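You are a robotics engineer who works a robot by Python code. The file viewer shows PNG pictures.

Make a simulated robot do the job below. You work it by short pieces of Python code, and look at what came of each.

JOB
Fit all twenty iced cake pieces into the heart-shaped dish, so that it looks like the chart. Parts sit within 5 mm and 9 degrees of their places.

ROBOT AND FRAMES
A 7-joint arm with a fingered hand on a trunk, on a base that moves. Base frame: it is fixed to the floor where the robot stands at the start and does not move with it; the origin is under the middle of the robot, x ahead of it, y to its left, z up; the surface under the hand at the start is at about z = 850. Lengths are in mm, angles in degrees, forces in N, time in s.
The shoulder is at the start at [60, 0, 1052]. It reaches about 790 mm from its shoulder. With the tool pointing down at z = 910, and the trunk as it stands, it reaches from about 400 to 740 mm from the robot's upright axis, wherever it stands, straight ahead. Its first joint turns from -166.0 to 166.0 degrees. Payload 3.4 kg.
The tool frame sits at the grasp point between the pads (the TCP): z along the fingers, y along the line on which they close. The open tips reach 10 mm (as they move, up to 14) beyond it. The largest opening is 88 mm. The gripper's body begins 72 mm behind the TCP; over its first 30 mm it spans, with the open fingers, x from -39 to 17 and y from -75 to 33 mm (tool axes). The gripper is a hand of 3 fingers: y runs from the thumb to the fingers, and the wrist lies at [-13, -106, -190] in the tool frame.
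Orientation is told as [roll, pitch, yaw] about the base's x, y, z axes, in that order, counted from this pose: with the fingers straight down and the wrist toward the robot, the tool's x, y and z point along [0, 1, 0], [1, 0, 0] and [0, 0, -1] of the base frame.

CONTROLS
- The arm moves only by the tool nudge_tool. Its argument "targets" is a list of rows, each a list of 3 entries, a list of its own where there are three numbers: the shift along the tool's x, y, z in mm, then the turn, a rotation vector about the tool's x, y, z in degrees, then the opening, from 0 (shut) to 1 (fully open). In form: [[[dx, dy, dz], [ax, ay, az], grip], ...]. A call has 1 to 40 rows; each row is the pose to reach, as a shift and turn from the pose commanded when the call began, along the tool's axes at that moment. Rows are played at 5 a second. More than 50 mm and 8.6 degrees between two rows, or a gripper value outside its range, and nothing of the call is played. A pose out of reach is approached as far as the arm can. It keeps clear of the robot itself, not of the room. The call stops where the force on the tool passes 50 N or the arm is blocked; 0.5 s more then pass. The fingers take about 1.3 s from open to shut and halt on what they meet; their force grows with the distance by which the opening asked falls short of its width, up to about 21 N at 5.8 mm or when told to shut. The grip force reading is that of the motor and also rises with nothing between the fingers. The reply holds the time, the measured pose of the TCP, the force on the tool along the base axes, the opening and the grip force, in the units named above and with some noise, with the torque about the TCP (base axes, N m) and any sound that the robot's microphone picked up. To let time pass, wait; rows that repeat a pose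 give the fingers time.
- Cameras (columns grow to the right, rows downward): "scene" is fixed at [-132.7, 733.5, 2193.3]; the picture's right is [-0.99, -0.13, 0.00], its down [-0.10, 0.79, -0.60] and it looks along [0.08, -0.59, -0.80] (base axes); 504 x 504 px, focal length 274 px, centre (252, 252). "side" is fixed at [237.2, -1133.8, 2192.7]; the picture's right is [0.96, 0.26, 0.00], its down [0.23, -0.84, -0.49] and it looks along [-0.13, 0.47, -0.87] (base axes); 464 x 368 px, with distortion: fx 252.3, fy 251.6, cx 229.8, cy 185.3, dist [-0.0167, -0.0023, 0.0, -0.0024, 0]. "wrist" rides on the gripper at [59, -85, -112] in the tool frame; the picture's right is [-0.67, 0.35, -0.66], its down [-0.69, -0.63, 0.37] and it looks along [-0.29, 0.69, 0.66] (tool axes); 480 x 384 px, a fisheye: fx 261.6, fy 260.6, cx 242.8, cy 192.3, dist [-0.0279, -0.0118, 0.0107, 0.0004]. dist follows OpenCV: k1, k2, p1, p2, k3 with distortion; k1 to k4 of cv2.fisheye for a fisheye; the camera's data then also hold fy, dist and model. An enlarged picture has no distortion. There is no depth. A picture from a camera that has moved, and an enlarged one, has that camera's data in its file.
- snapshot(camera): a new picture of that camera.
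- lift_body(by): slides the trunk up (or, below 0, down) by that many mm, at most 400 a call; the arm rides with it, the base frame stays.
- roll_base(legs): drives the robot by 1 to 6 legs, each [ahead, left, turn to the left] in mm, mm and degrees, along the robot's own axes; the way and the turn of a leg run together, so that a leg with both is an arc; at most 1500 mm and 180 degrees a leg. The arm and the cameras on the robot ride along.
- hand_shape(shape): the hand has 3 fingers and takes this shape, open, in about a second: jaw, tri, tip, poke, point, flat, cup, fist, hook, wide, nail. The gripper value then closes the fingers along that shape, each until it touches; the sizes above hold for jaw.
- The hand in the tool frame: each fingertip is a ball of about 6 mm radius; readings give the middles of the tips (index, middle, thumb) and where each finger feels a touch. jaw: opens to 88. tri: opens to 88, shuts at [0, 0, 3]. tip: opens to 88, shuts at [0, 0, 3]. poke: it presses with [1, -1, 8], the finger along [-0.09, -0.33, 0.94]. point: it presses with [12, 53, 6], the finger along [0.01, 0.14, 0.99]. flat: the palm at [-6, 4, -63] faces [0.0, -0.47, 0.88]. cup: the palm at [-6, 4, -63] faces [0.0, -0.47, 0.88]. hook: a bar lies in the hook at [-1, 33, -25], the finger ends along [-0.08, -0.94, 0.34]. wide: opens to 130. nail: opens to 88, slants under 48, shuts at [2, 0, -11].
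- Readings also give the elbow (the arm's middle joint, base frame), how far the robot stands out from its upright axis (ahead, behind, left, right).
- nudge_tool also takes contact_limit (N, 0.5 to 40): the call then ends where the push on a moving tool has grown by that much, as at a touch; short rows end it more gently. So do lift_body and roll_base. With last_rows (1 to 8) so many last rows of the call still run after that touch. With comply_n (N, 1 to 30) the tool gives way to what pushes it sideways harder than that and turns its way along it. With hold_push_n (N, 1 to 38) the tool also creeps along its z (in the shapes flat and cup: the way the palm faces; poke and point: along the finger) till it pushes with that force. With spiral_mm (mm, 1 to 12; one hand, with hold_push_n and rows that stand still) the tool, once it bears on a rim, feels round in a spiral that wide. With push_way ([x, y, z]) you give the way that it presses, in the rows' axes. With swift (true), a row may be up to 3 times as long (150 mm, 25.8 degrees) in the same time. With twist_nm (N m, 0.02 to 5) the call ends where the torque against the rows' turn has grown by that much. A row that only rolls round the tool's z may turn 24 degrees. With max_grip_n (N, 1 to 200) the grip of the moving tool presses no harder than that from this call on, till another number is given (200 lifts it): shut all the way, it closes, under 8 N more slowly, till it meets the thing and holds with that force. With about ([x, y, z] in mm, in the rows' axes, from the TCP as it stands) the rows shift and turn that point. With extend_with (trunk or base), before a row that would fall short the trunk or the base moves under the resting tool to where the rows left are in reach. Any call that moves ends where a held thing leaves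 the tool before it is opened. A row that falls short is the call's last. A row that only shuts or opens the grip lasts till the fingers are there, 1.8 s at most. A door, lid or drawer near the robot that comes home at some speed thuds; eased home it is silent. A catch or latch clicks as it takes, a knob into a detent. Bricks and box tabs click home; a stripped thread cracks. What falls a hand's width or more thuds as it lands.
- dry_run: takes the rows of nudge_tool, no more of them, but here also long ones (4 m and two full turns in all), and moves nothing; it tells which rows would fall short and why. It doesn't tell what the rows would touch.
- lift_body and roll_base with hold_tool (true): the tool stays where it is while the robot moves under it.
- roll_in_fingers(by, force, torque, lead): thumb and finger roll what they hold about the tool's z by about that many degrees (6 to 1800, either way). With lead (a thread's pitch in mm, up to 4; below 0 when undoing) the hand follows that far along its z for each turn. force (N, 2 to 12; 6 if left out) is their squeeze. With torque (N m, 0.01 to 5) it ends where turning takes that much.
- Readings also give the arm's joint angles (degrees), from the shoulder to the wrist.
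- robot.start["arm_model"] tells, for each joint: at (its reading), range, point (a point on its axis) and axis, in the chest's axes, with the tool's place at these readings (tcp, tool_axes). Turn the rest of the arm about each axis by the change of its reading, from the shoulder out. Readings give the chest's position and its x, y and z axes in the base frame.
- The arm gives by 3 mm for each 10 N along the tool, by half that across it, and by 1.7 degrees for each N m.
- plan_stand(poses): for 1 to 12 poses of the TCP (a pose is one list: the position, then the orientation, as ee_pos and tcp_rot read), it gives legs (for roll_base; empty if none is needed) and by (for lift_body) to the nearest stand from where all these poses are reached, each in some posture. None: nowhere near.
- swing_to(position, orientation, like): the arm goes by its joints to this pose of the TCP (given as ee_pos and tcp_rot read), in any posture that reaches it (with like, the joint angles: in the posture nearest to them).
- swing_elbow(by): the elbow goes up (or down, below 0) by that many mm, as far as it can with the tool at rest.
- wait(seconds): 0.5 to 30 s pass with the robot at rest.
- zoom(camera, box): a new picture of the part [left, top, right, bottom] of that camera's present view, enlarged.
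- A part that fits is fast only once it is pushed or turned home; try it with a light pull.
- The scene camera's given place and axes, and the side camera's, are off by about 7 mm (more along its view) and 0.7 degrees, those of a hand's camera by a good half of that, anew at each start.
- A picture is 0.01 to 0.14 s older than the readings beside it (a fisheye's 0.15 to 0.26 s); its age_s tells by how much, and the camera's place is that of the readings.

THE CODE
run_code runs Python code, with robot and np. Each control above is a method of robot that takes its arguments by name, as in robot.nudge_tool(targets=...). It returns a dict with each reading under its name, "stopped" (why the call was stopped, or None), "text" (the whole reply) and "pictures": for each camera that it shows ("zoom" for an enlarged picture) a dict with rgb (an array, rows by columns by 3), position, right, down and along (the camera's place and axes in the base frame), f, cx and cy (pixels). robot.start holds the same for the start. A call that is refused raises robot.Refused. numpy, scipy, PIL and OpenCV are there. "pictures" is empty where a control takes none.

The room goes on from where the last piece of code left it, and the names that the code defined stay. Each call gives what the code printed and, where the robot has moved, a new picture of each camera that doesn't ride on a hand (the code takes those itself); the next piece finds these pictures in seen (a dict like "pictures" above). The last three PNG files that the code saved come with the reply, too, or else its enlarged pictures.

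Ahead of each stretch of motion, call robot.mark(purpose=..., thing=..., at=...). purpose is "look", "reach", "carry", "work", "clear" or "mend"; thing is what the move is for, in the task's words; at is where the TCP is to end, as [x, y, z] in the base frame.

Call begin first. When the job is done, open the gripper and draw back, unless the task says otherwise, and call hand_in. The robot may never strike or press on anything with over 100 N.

Request:
begin()

```text
The code runs in /workdir/runs/start0.
time: 0.0
ee_pos: [463.5, 21.1, 1115.0]
tcp_rot: [0.0, -0.1, 0.0]
wrist_force: [0.4, -0.1, 0.3]
torque: [0.0, -0.02, -0.02]
opening: 87.6
finger_force: 0.0
shape: jaw
fingertips: [[5.5, 48.8, 1.7], [-9.0, 50.7, 2.7], [0.3, -49.8, 1.0]]
joint angles: [3.2, -10.4, 4.2, 108.3, 0.0, 45.0, 1.2]
elbow: [46.2, 2.2, 1312.0]
trunk travel left (down, up): [-525.0, 65.0]
robot x, y, heading: [-0.2, -0.3, 0.1]
stands out: [528.0, 245.0, 241.0, 236.0]
chest position: [0.1, 0.0, 1050.3]
chest axes: [[1.0, 0.0, 0.0005], [0.0, 1.0, -0.0006], [-0.0005, 0.0006, 1.0]]
at 0 s; pictures: scene, side
```

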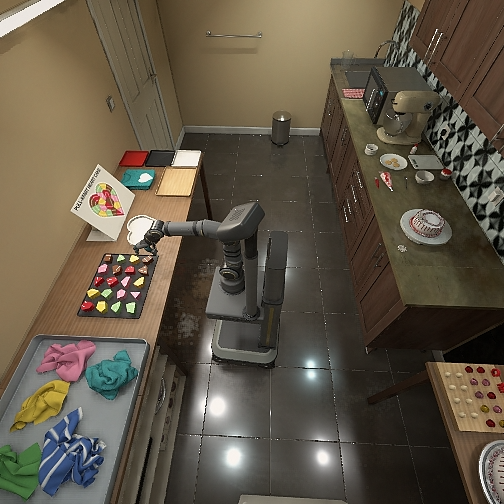

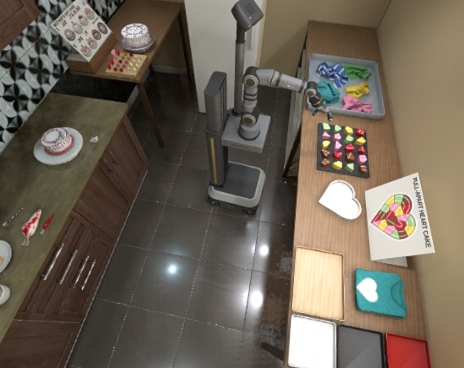

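```python
import numpy as np, cv2
from PIL import Image
print(robot.start.keys())
print({k:v for k,v in robot.start.items() if k not in ('pictures','text')})
for c,p in robot.start['pictures'].items():
    print(c,{k:v for k,v in p.items() if k!='rgb'})
z1=robot.zoom(camera='scene',box=[76,245,160,329])
z2=robot.zoom(camera='side',box=[305,115,381,183])
z3=robot.zoom(camera='side',box=[355,170,445,265])
for z in (z1,z2,z3):
    print(z['pictures']['zoom']['rgb'].shape,{k:v for k,v in z['pictures']['zoom'].items() if k!='rgb'})
```

```text
dict_keys(['stopped', 'text', 'time', 'ee_pos', 'tcp_rot', 'wrist_force', 'torque', 'opening', 'finger_force', 'shape', 'fingertips', 'joint angles', 'elbow', 'trunk travel left (down, up)', 'robot x, y, heading', 'stands out', 'chest position', 'chest axes', 'pictures', 'arm_model'])
{'stopped': None, 'time': 0.0, 'ee_pos': [463.5, 21.1, 1115.0], 'tcp_rot': [0.0, -0.1, 0.0], 'wrist_force': [0.4, -0.1, 0.3], 'torque': [0.0, -0.02, -0.02], 'opening': 87.6, 'finger_force': 0.0, 'shape': 'jaw', 'fingertips': [[5.5, 48.8, 1.7], [-9.0, 50.7, 2.7], [0.3, -49.8, 1.0]], 'joint angles': [3.2, -10.4, 4.2, 108.3, 0.0, 45.0, 1.2], 'elbow': [46.2, 2.2, 1312.0], 'trunk travel left (down, up)': [-525.0, 65.0], 'robot x, y, heading': [-0.2, -0.3, 0.1], 'stands out': [528.0, 245.0, 241.0, 236.0], 'chest position': [0.1, 0.0, 1050.3], 'chest axes': [[1.0, 0.0, 0.0005], [0.0, 1.0, -0.0006], [-0.0005, 0.0006, 1.0]], 'arm_model': {'at': [3.16, -10.37, 4.19, 108.34, 0.03, 44.99, 1.2], 'range': [[-164.0, 164.0], [-84.0, 118.0], [-147.0, 147.0], [2.0, 147.0], [-164.0, 164.0], [-115.0, 115.0], [-172.0, 172.0]], 'point': [[60.5, -0.5, -153.2], [60.6, -0.6, 0.3], [46.6, 0.1, 77.2], [47.6, 2.5, 262.6], [150.8, 4.5, 282.6], [359.9, 7.6, 253.1], [402.0, 7.7, 197.2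]], 'axis': [[-0.0005, 0.0006, -1.0], [0.0552, 0.9985, 0.0005], [-0.1792, 0.0094, 0.9838], [-0.0168, 0.9998, -0.0126], [0.9901, 0.0149, -0.1397], [-0.0167, 0.9998, -0.0121], [0.6015, 0.0004, -0.7989]], 'slides': [False, False, False, False, False, False, False], 'tcp': [465.7, 20.4, 63.3], 'tool_axes': [[-0.0001, 1.0, 0.0005], [1.0, 0.0001, -0.0004], [-0.0004, 0.0005, -1.0]]}}
scene {'position': array([-132.7,  733.5, 2193.3]), 'right': array([-0.9916, -0.1294,  0.    ]), 'down': array([-0.1037,  0.7948, -0.598 ]), 'along': array([ 0.0774, -0.5929, -0.8015]), 'f': 273.5, 'cx': 252.0, 'cy': 252.0, 'age_s': 0.039}
wrist {'position': array([ 380.6,   81. , 1227. ]), 'right': array([ 0.3476, -0.6703,  0.6557]), 'down': array([-0.6313, -0.6844, -0.3649]), 'along': array([ 0.6934, -0.2871, -0.6609]), 'f': 261.6, 'cx': 242.8, 'cy': 192.3, 'fy': 260.6, 'dist': array([-0.0279, -0.0118,  0.0107,  0.0004]), 'model': 'fisheye', 'age_s': 0.236}
side {'position': array([  237.2, -1133.8,  2192.7]), 'right': array([0.9644, 0.2645, 0.    ]), 'down': array([ 0.2307, -0.8412, -0.4891]), 'along': array([-0.1294,  0.4717, -0.8722]), 'f': 252.3, 'cx': 229.8, 'cy': 185.3, 'fy': 251.6, 'dist': array([-0.0167, -0.0023,  0.    , -0.0024,  0.    ]), 'model': 'radial', 'age_s': 0.042}
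(504, 504, 3) {'position': array([-132.7,  733.5, 2193.3]), 'right': array([-0.9916, -0.1294,  0.    ]), 'down': array([-0.1037,  0.7948, -0.598 ]), 'along': array([ 0.0774, -0.5929, -0.8015]), 'f': 1641.2, 'cx': 1056.0, 'cy': 42.0, 'age_s': 0.039}
(374, 464, 3) {'position': array([  237.2, -1133.8,  2192.7]), 'right': array([0.9644, 0.2645, 0.    ]), 'down': array([ 0.2307, -0.8412, -0.4891]), 'along': array([-0.1294,  0.4717, -0.8722]), 'f': 1367.6, 'cx': -387.8, 'cy': 386.1, 'age_s': 0.042}
(374, 464, 3) {'position': array([  237.2, -1133.8,  2192.7]), 'right': array([0.9644, 0.2645, 0.    ]), 'down': array([ 0.2307, -0.8412, -0.4891]), 'along': array([-0.1294,  0.4717, -0.8722]), 'f': 970.2, 'cx': -434.3, 'cy': 59.9, 'age_s': 0.042}
at 0 s; pictures: 002_zoom.png, 003_zoom.png, 004_zoom.png
```

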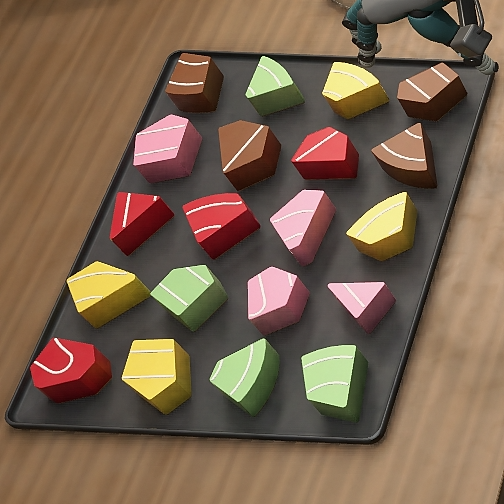

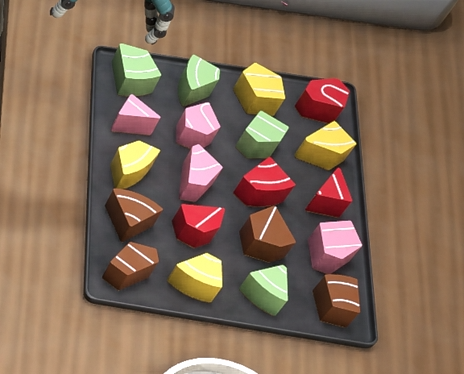

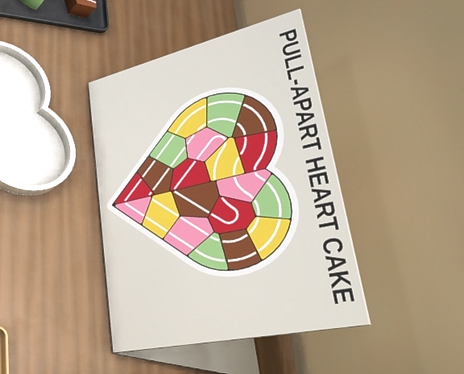

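```python
def zoom(cam,box):
    return robot.zoom(camera=cam,box=box)['pictures']['zoom']
def save(img,name,s=1):
    im=Image.fromarray(np.asarray(img).astype(np.uint8))
    if s!=1: im=im.resize((int(im.width*s),int(im.height*s)),Image.LANCZOS)
    im.save(name)
zc_scene=zoom('scene',[64,162,148,246])
zc_side=zoom('side',[358,186,435,248])
zd_side=zoom('side',[302,168,379,230])
w0=robot.snapshot(camera='wrist')['pictures']['wrist']
save(zc_scene['rgb'],'a.png',2);save(zc_side['rgb'],'b.png',2);save(w0['rgb'],'c.png',2)
```

```text
at 0 s; pictures: a.png, b.png, c.png
```

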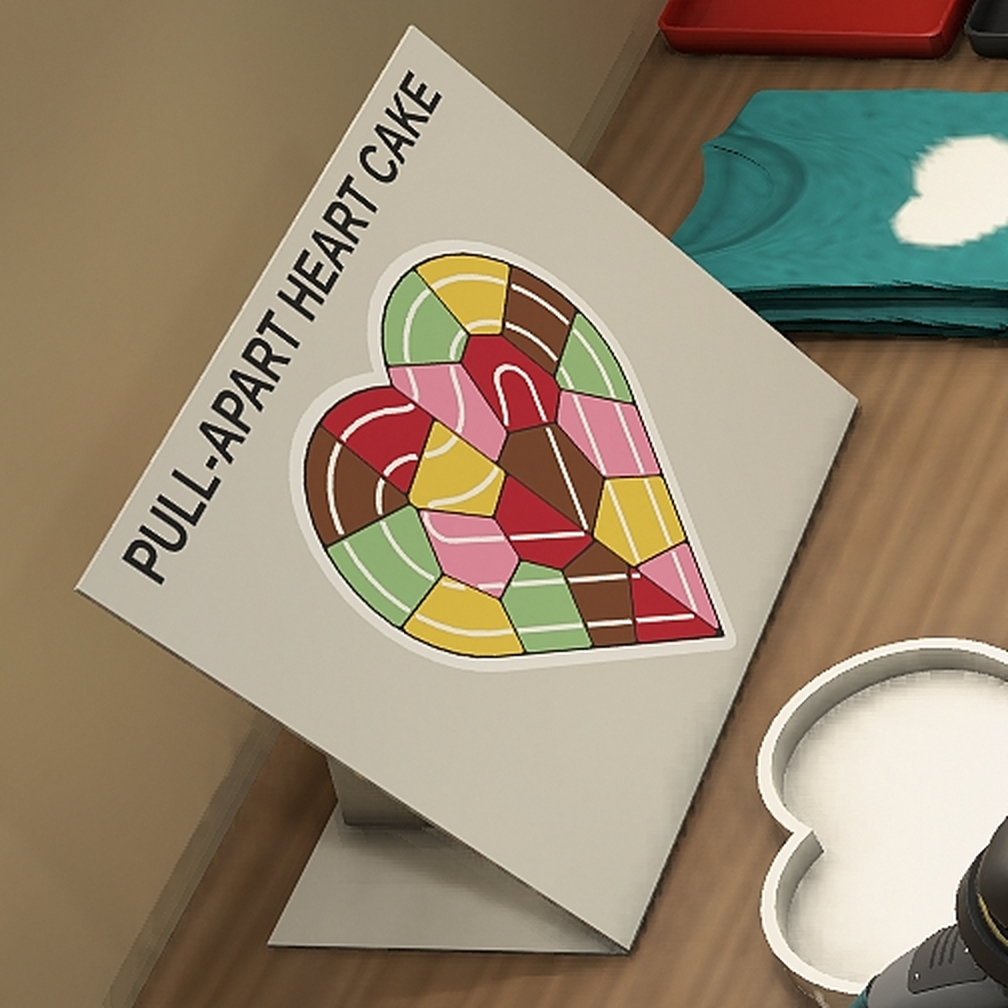

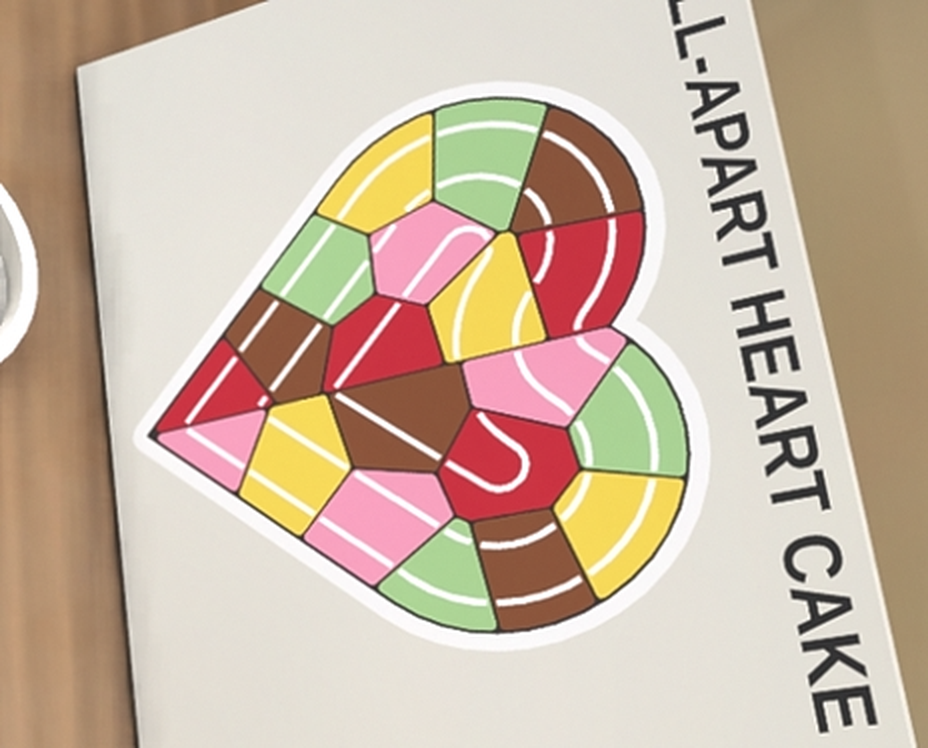

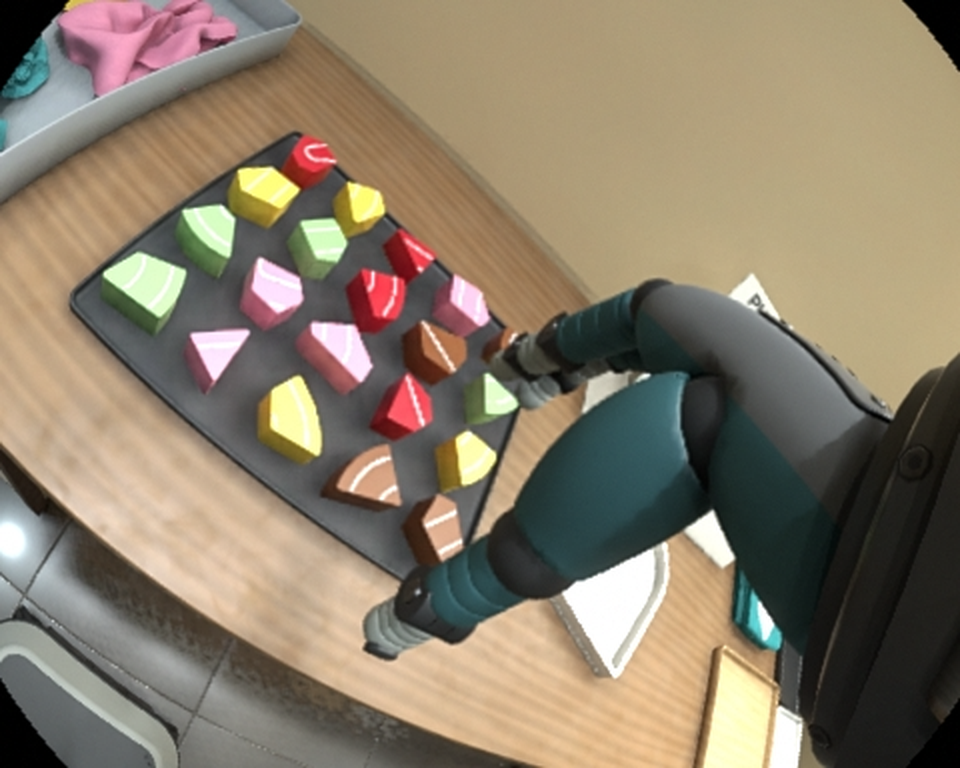

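```python
def proj(p,X):
    X=np.asarray(X,float); d=X-p['position']
    R=np.array([p['right'],p['down'],p['along']])
    c=d@R.T
    x=c[...,0]/c[...,2]; y=c[...,1]/c[...,2]
    fy=p.get('fy',p['f'])
    m=p.get('model')
    if m=='fisheye':
        r=np.hypot(c[...,0],c[...,1]); th=np.arctan2(r,c[...,2]); k=p['dist']
        thd=th*(1+k[0]*th**2+k[1]*th**4+k[2]*th**6+k[3]*th**8)
        x=thd*c[...,0]/np.maximum(r,1e-9); y=thd*c[...,1]/np.maximum(r,1e-9)
    elif m=='radial':
        k1,k2,p1,p2,k3=p['dist']; r2=x*x+y*y; a=1+k1*r2+k2*r2*r2+k3*r2**3
        x,y=x*a+2*p1*x*y+p2*(r2+2*x*x), y*a+p1*(r2+2*y*y)+2*p2*x*y
    return np.stack([p['f']*x+p['cx'],fy*y+p['cy']],-1)
def ortho(p,z,x0,x1,y0,y1,s=3,off=-0.5):
    # image up = +x, image left = +y
    xs=x1-(np.arange(int((x1-x0)*s))+.5)/s; ys=y1-(np.arange(int((y1-y0)*s))+.5)/s
    X,Y=np.meshgrid(xs,ys,indexing='ij')
    uv=proj(p,np.stack([X,Y,np.full_like(X,z)],-1)).astype(np.float32)+off
    return cv2.remap(np.ascontiguousarray(p['rgb']),uv[...,0],uv[...,1],cv2.INTER_CUBIC)
zt_scene=z1['pictures']['zoom']; zt_side=z2['pictures']['zoom']
S=robot.start['pictures']
a=ortho(S['scene'],850,300,900,-400,450,1.2);b=ortho(S['side'],850,300,900,-400,450,1.2)
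save(np.vstack([a,b]),'a.png')
save(zd_side['rgb'],'b.png',2)
zd_scene=zoom('scene',[104,190,188,274])
save(zd_scene['rgb'],'c.png',2)
```

```text
at 0 s; pictures: a.png, b.png, c.png
```

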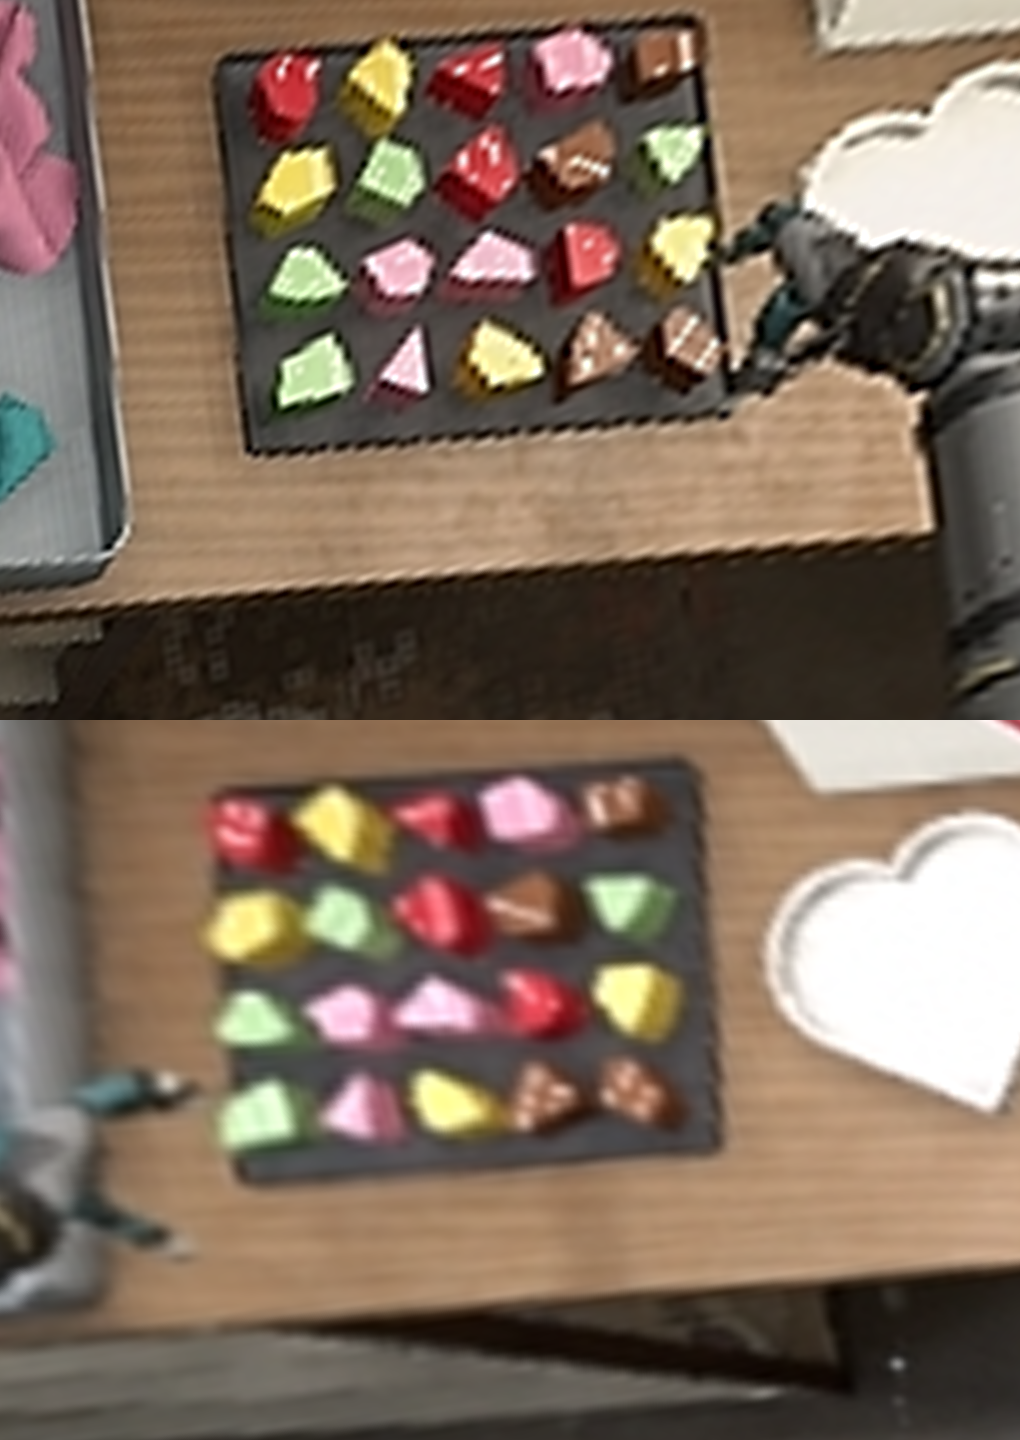

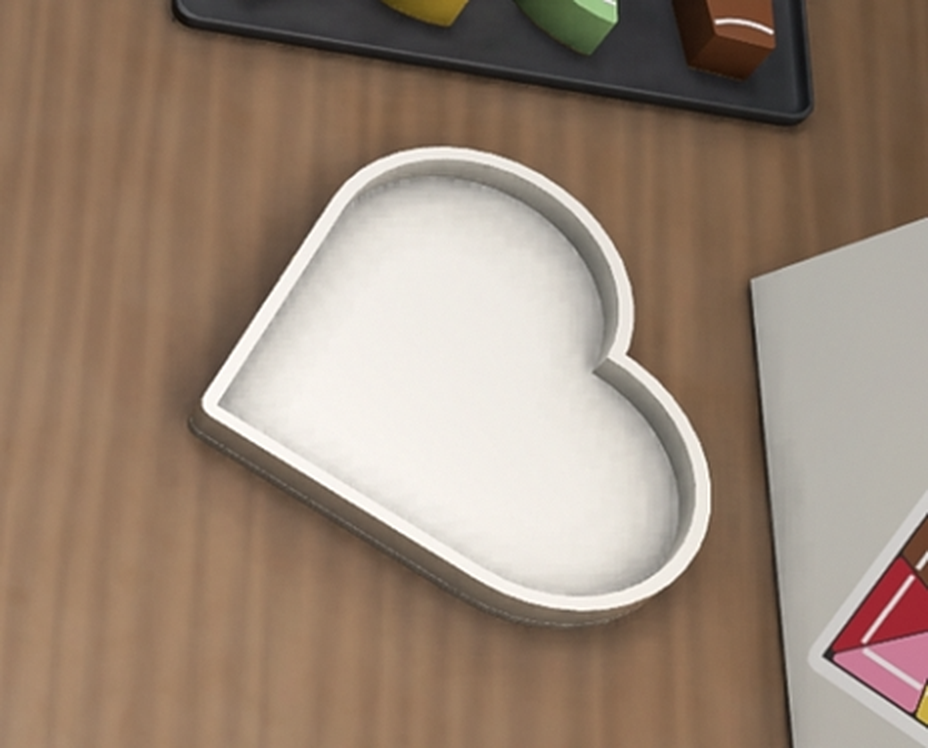

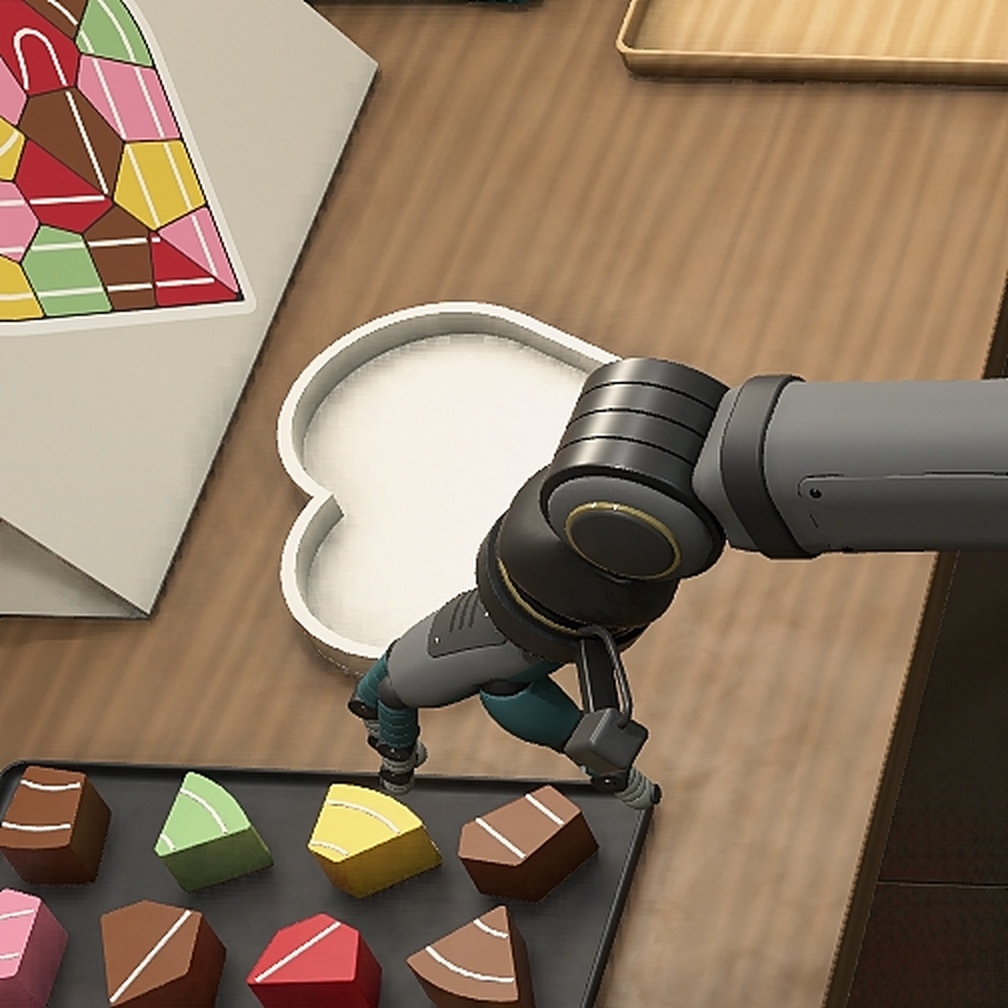

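```python
wz=[zoom('wrist',b) for b in ([30,60,190,188],[120,110,280,238],[110,180,270,308])]
for i,z in enumerate(wz):
    print(z['rgb'].shape,{k:v for k,v in z.items() if k!='rgb'})
    save(z['rgb'],'abc'[i]+'.png',2)
```

```text
(480, 480, 3) {'position': array([ 380.6,   81. , 1227. ]), 'right': array([ 0.3476, -0.6703,  0.6557]), 'down': array([-0.6313, -0.6844, -0.3649]), 'along': array([ 0.6934, -0.2871, -0.6609]), 'f': 445.3, 'cx': 571.0, 'cy': 421.8, 'age_s': 0.236}
(480, 480, 3) {'position': array([ 380.6,   81. , 1227. ]), 'right': array([ 0.3476, -0.6703,  0.6557]), 'down': array([-0.6313, -0.6844, -0.3649]), 'along': array([ 0.6934, -0.2871, -0.6609]), 'f': 703.7, 'cx': 375.2, 'cy': 298.0, 'age_s': 0.236}
(480, 480, 3) {'position': array([ 380.6,   81. , 1227. ]), 'right': array([ 0.3476, -0.6703,  0.6557]), 'down': array([-0.6313, -0.6844, -0.3649]), 'along': array([ 0.6934, -0.2871, -0.6609]), 'f': 660.6, 'cx': 405.2, 'cy': 79.6, 'age_s': 0.236}
at 0 s; pictures: a.png, b.png, c.png
```

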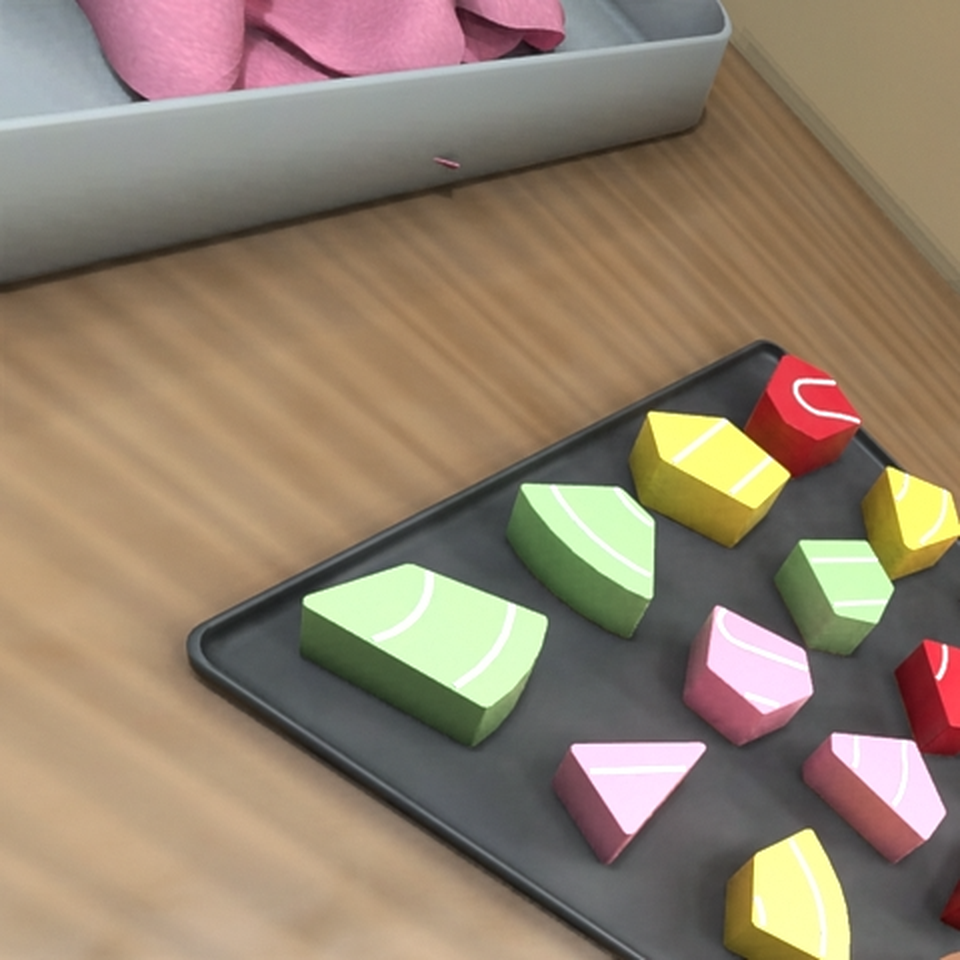

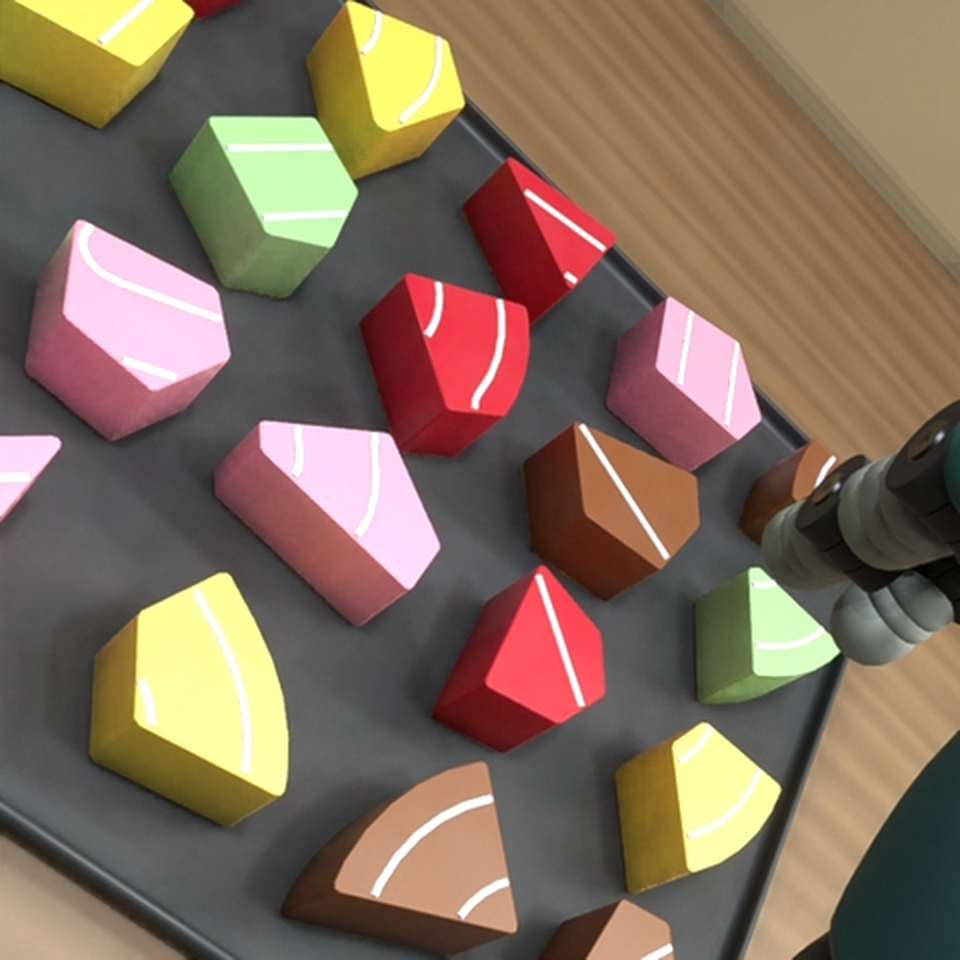

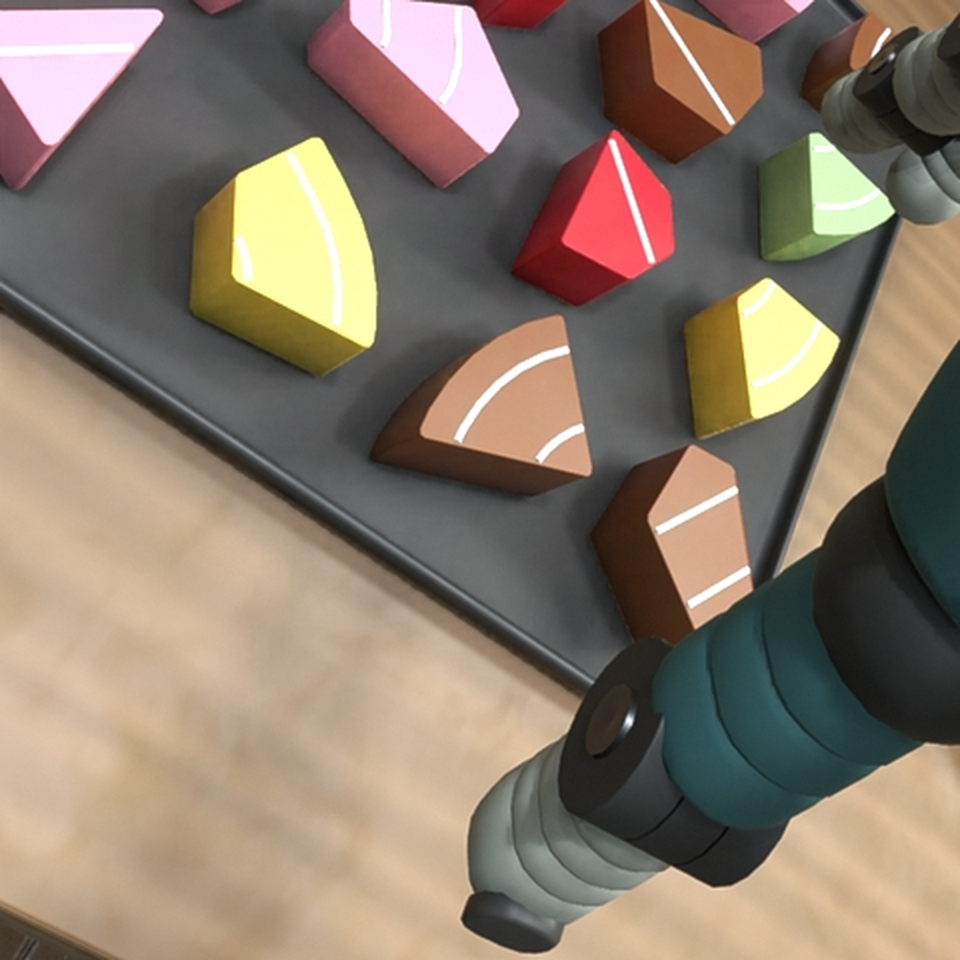

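```python
from scipy.optimize import least_squares
from scipy.spatial.transform import Rotation as Rot
def zoomavg(cam,box,n=4):
    zs=[zoom(cam,box) for _ in range(n)]
    z=dict(zs[0]); z['rgb']=np.mean([q['rgb'].astype(float) for q in zs],0).round().astype(np.uint8); return z
def ray(p,uv):
    uv=np.asarray(uv,float)
    x=(uv[...,0]-p['cx'])/p['f']; y=(uv[...,1]-p['cy'])/p.get('fy',p['f'])
    d=x[...,None]*p['right']+y[...,None]*p['down']+p['along']
    return d/np.linalg.norm(d,axis=-1,keepdims=True)
def hit(p,uv,z):
    d=ray(p,uv); t=(z-p['position'][2])/d[...,2]; return p['position']+t[...,None]*d
def tri(ps,uvs):
    A=np.zeros((3,3));b=np.zeros(3)
    for p,uv in zip(ps,uvs):
        d=ray(p,uv);M=np.eye(3)-np.outer(d,d);A+=M;b+=M@p['position']
    return np.linalg.solve(A,b)
zc3=z3['pictures']['zoom']
# card corners TL,TR,BR,BL (as read)
cs=np.array([[76,588],[412,25],[858,402],[629,950]])/2
cd=np.array([[301,9],[371,324],[112,351],[89,82]])
C=np.array([tri([zc_scene,zc3],[a,b]) for a,b in zip(cs,cd)])
print(C, [np.linalg.norm(C[i]-C[(i+1)%4]) for i in range(4)])
print([ (proj(zc_scene,c)-a).round(1) for c,a in zip(C,cs)])
zc_scene=zoomavg('scene',[64,162,148,246]); zc_side=zoomavg('side',[358,186,435,248])
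def cardfit(p,uv):
    def pts(v):
        R=Rot.from_rotvec(v[:3]).as_matrix(); w=v[6]; h=Hc
        return np.array([[0,h,0],[w,h,0],[w,0,0],[0,0,0]])@R.T+v[3:6]
    ex=C[2]-C[3];ex/=np.linalg.norm(ex);ey=C[0]-C[3];ey-=ey@ex*ex;ey/=np.linalg.norm(ey)
    v0=np.r_[Rot.from_matrix(np.c_[ex,ey,np.cross(ex,ey)]).as_rotvec(),C[3],np.linalg.norm(C[2]-C[3])]
    r=least_squares(lambda v:(proj(p,pts(v))-uv).ravel(),v0); print(r.x,r.fun.round(2)); return r.x
Hc=np.linalg.norm(C[0]-C[3])
v1=cardfit(zc_scene,cs); v2=cardfit(zc3,cd)
def cardimg(p,v,s=3):
    R=Rot.from_rotvec(v[:3]).as_matrix()
    U,V=np.meshgrid((np.arange(int(340*s))+.5)/s,Hc-(np.arange(int(Hc*s))+.5)/s)
    uv=(proj(p,np.stack([U,V,0*U],-1)@R.T+v[3:6])-.5).astype(np.float32)
    return cv2.remap(p['rgb'],uv[...,0],uv[...,1],cv2.INTER_CUBIC)
ch1=cardimg(zc_scene,v1);ch2=cardimg(zc_side,v2)
save(ch1,'a.png');save(ch2,'b.png')
```

```text
[[ 998.25629023 -214.35825095 1112.13894498]
 [1035.87194008 -633.76188458 1114.50833411]
 [ 881.83061021 -647.20976465  856.59985543]
 [ 844.43217525 -228.97094284  855.22778956]] [np.float64(421.0937651126498), np.float64(300.70976066605715), np.float64(419.90979694270607), np.float64(299.7978166914373)]
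[array([8.8, 3.4]), array([9.4, 4.4]), array([9.2, 2.8]), array([7.2, 1.9])]
[ 8.36794333e-01 -7.72076711e-01 -1.32468844e+00  8.45159265e+02
 -2.22300457e+02  8.65994689e+02  4.17164191e+02] [ 0.22 -0.17 -0.26  0.14  0.26 -0.19 -0.23  0.22]
[ 8.11736568e-01 -7.63698052e-01 -1.34556373e+00  8.38954664e+02
 -2.28577649e+02  8.49462940e+02  4.22973205e+02] [ 0.3   0.13 -0.23 -0.22  0.22  0.31 -0.29 -0.2 ]
at 0 s; pictures: a.png, b.png
```

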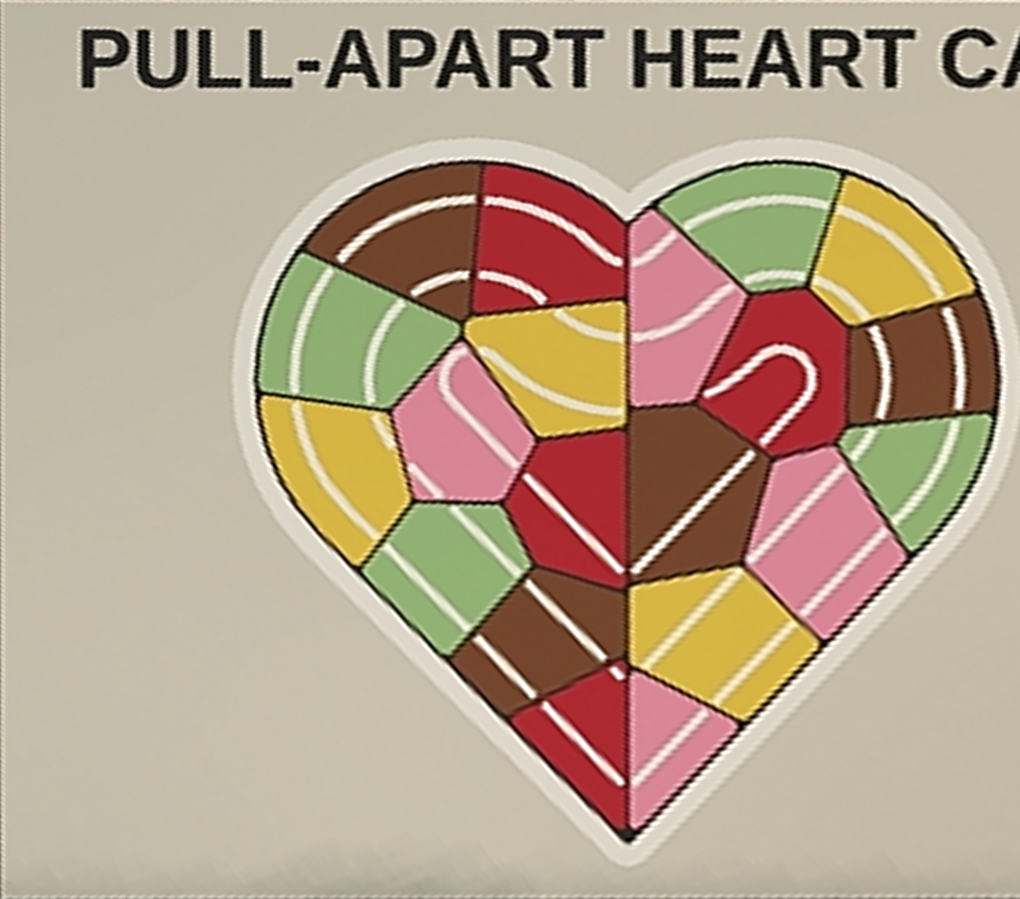

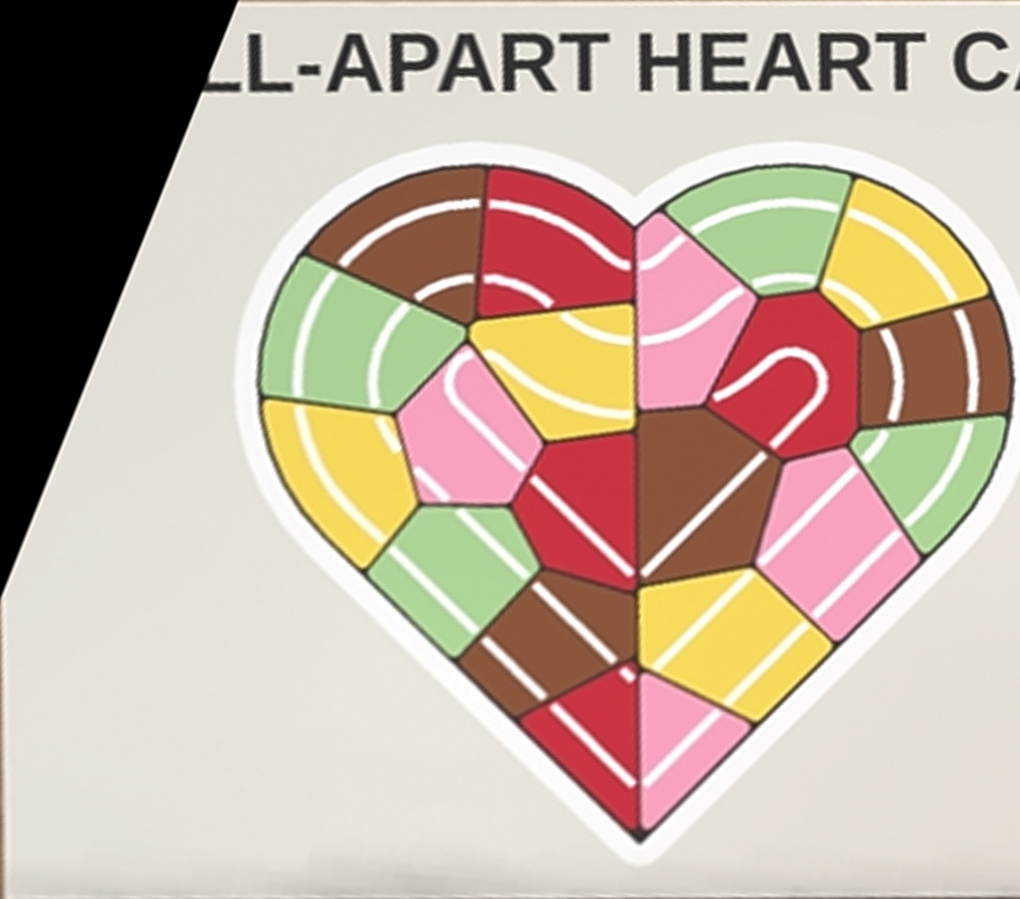

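```python
from scipy import ndimage as ndi
def cardH(uv): return cv2.getPerspectiveTransform(np.float32([[0,300],[420,300],[420,0],[0,0]]),np.float32(uv))
# corners of the side view mapped to the sharper enlargement
cd2=proj(zc_side,zc3['position']+1000*ray(zc3,cd))
H2=cardH(cd2);H1=cardH(cs)
def chartimg(p,H,s=4,u0=70,u1=350,v0=0,v1=260):
    U,V=np.meshgrid(u0+(np.arange(int((u1-u0)*s))+.5)/s,v1-(np.arange(int((v1-v0)*s))+.5)/s)
    q=np.stack([U,V,np.ones_like(U)],-1)@H.T; uv=(q[...,:2]/q[...,2:]-.5).astype(np.float32)
    return cv2.remap(p['rgb'],uv[...,0],uv[...,1],cv2.INTER_CUBIC)
ch1=chartimg(zc_scene,H1);ch2=chartimg(zc_side,H2)
save(ch2,'a.png');save(((ch1.astype(int)+ch2)//2),'b.png')
```

```text
at 0 s; pictures: a.png, b.png
```

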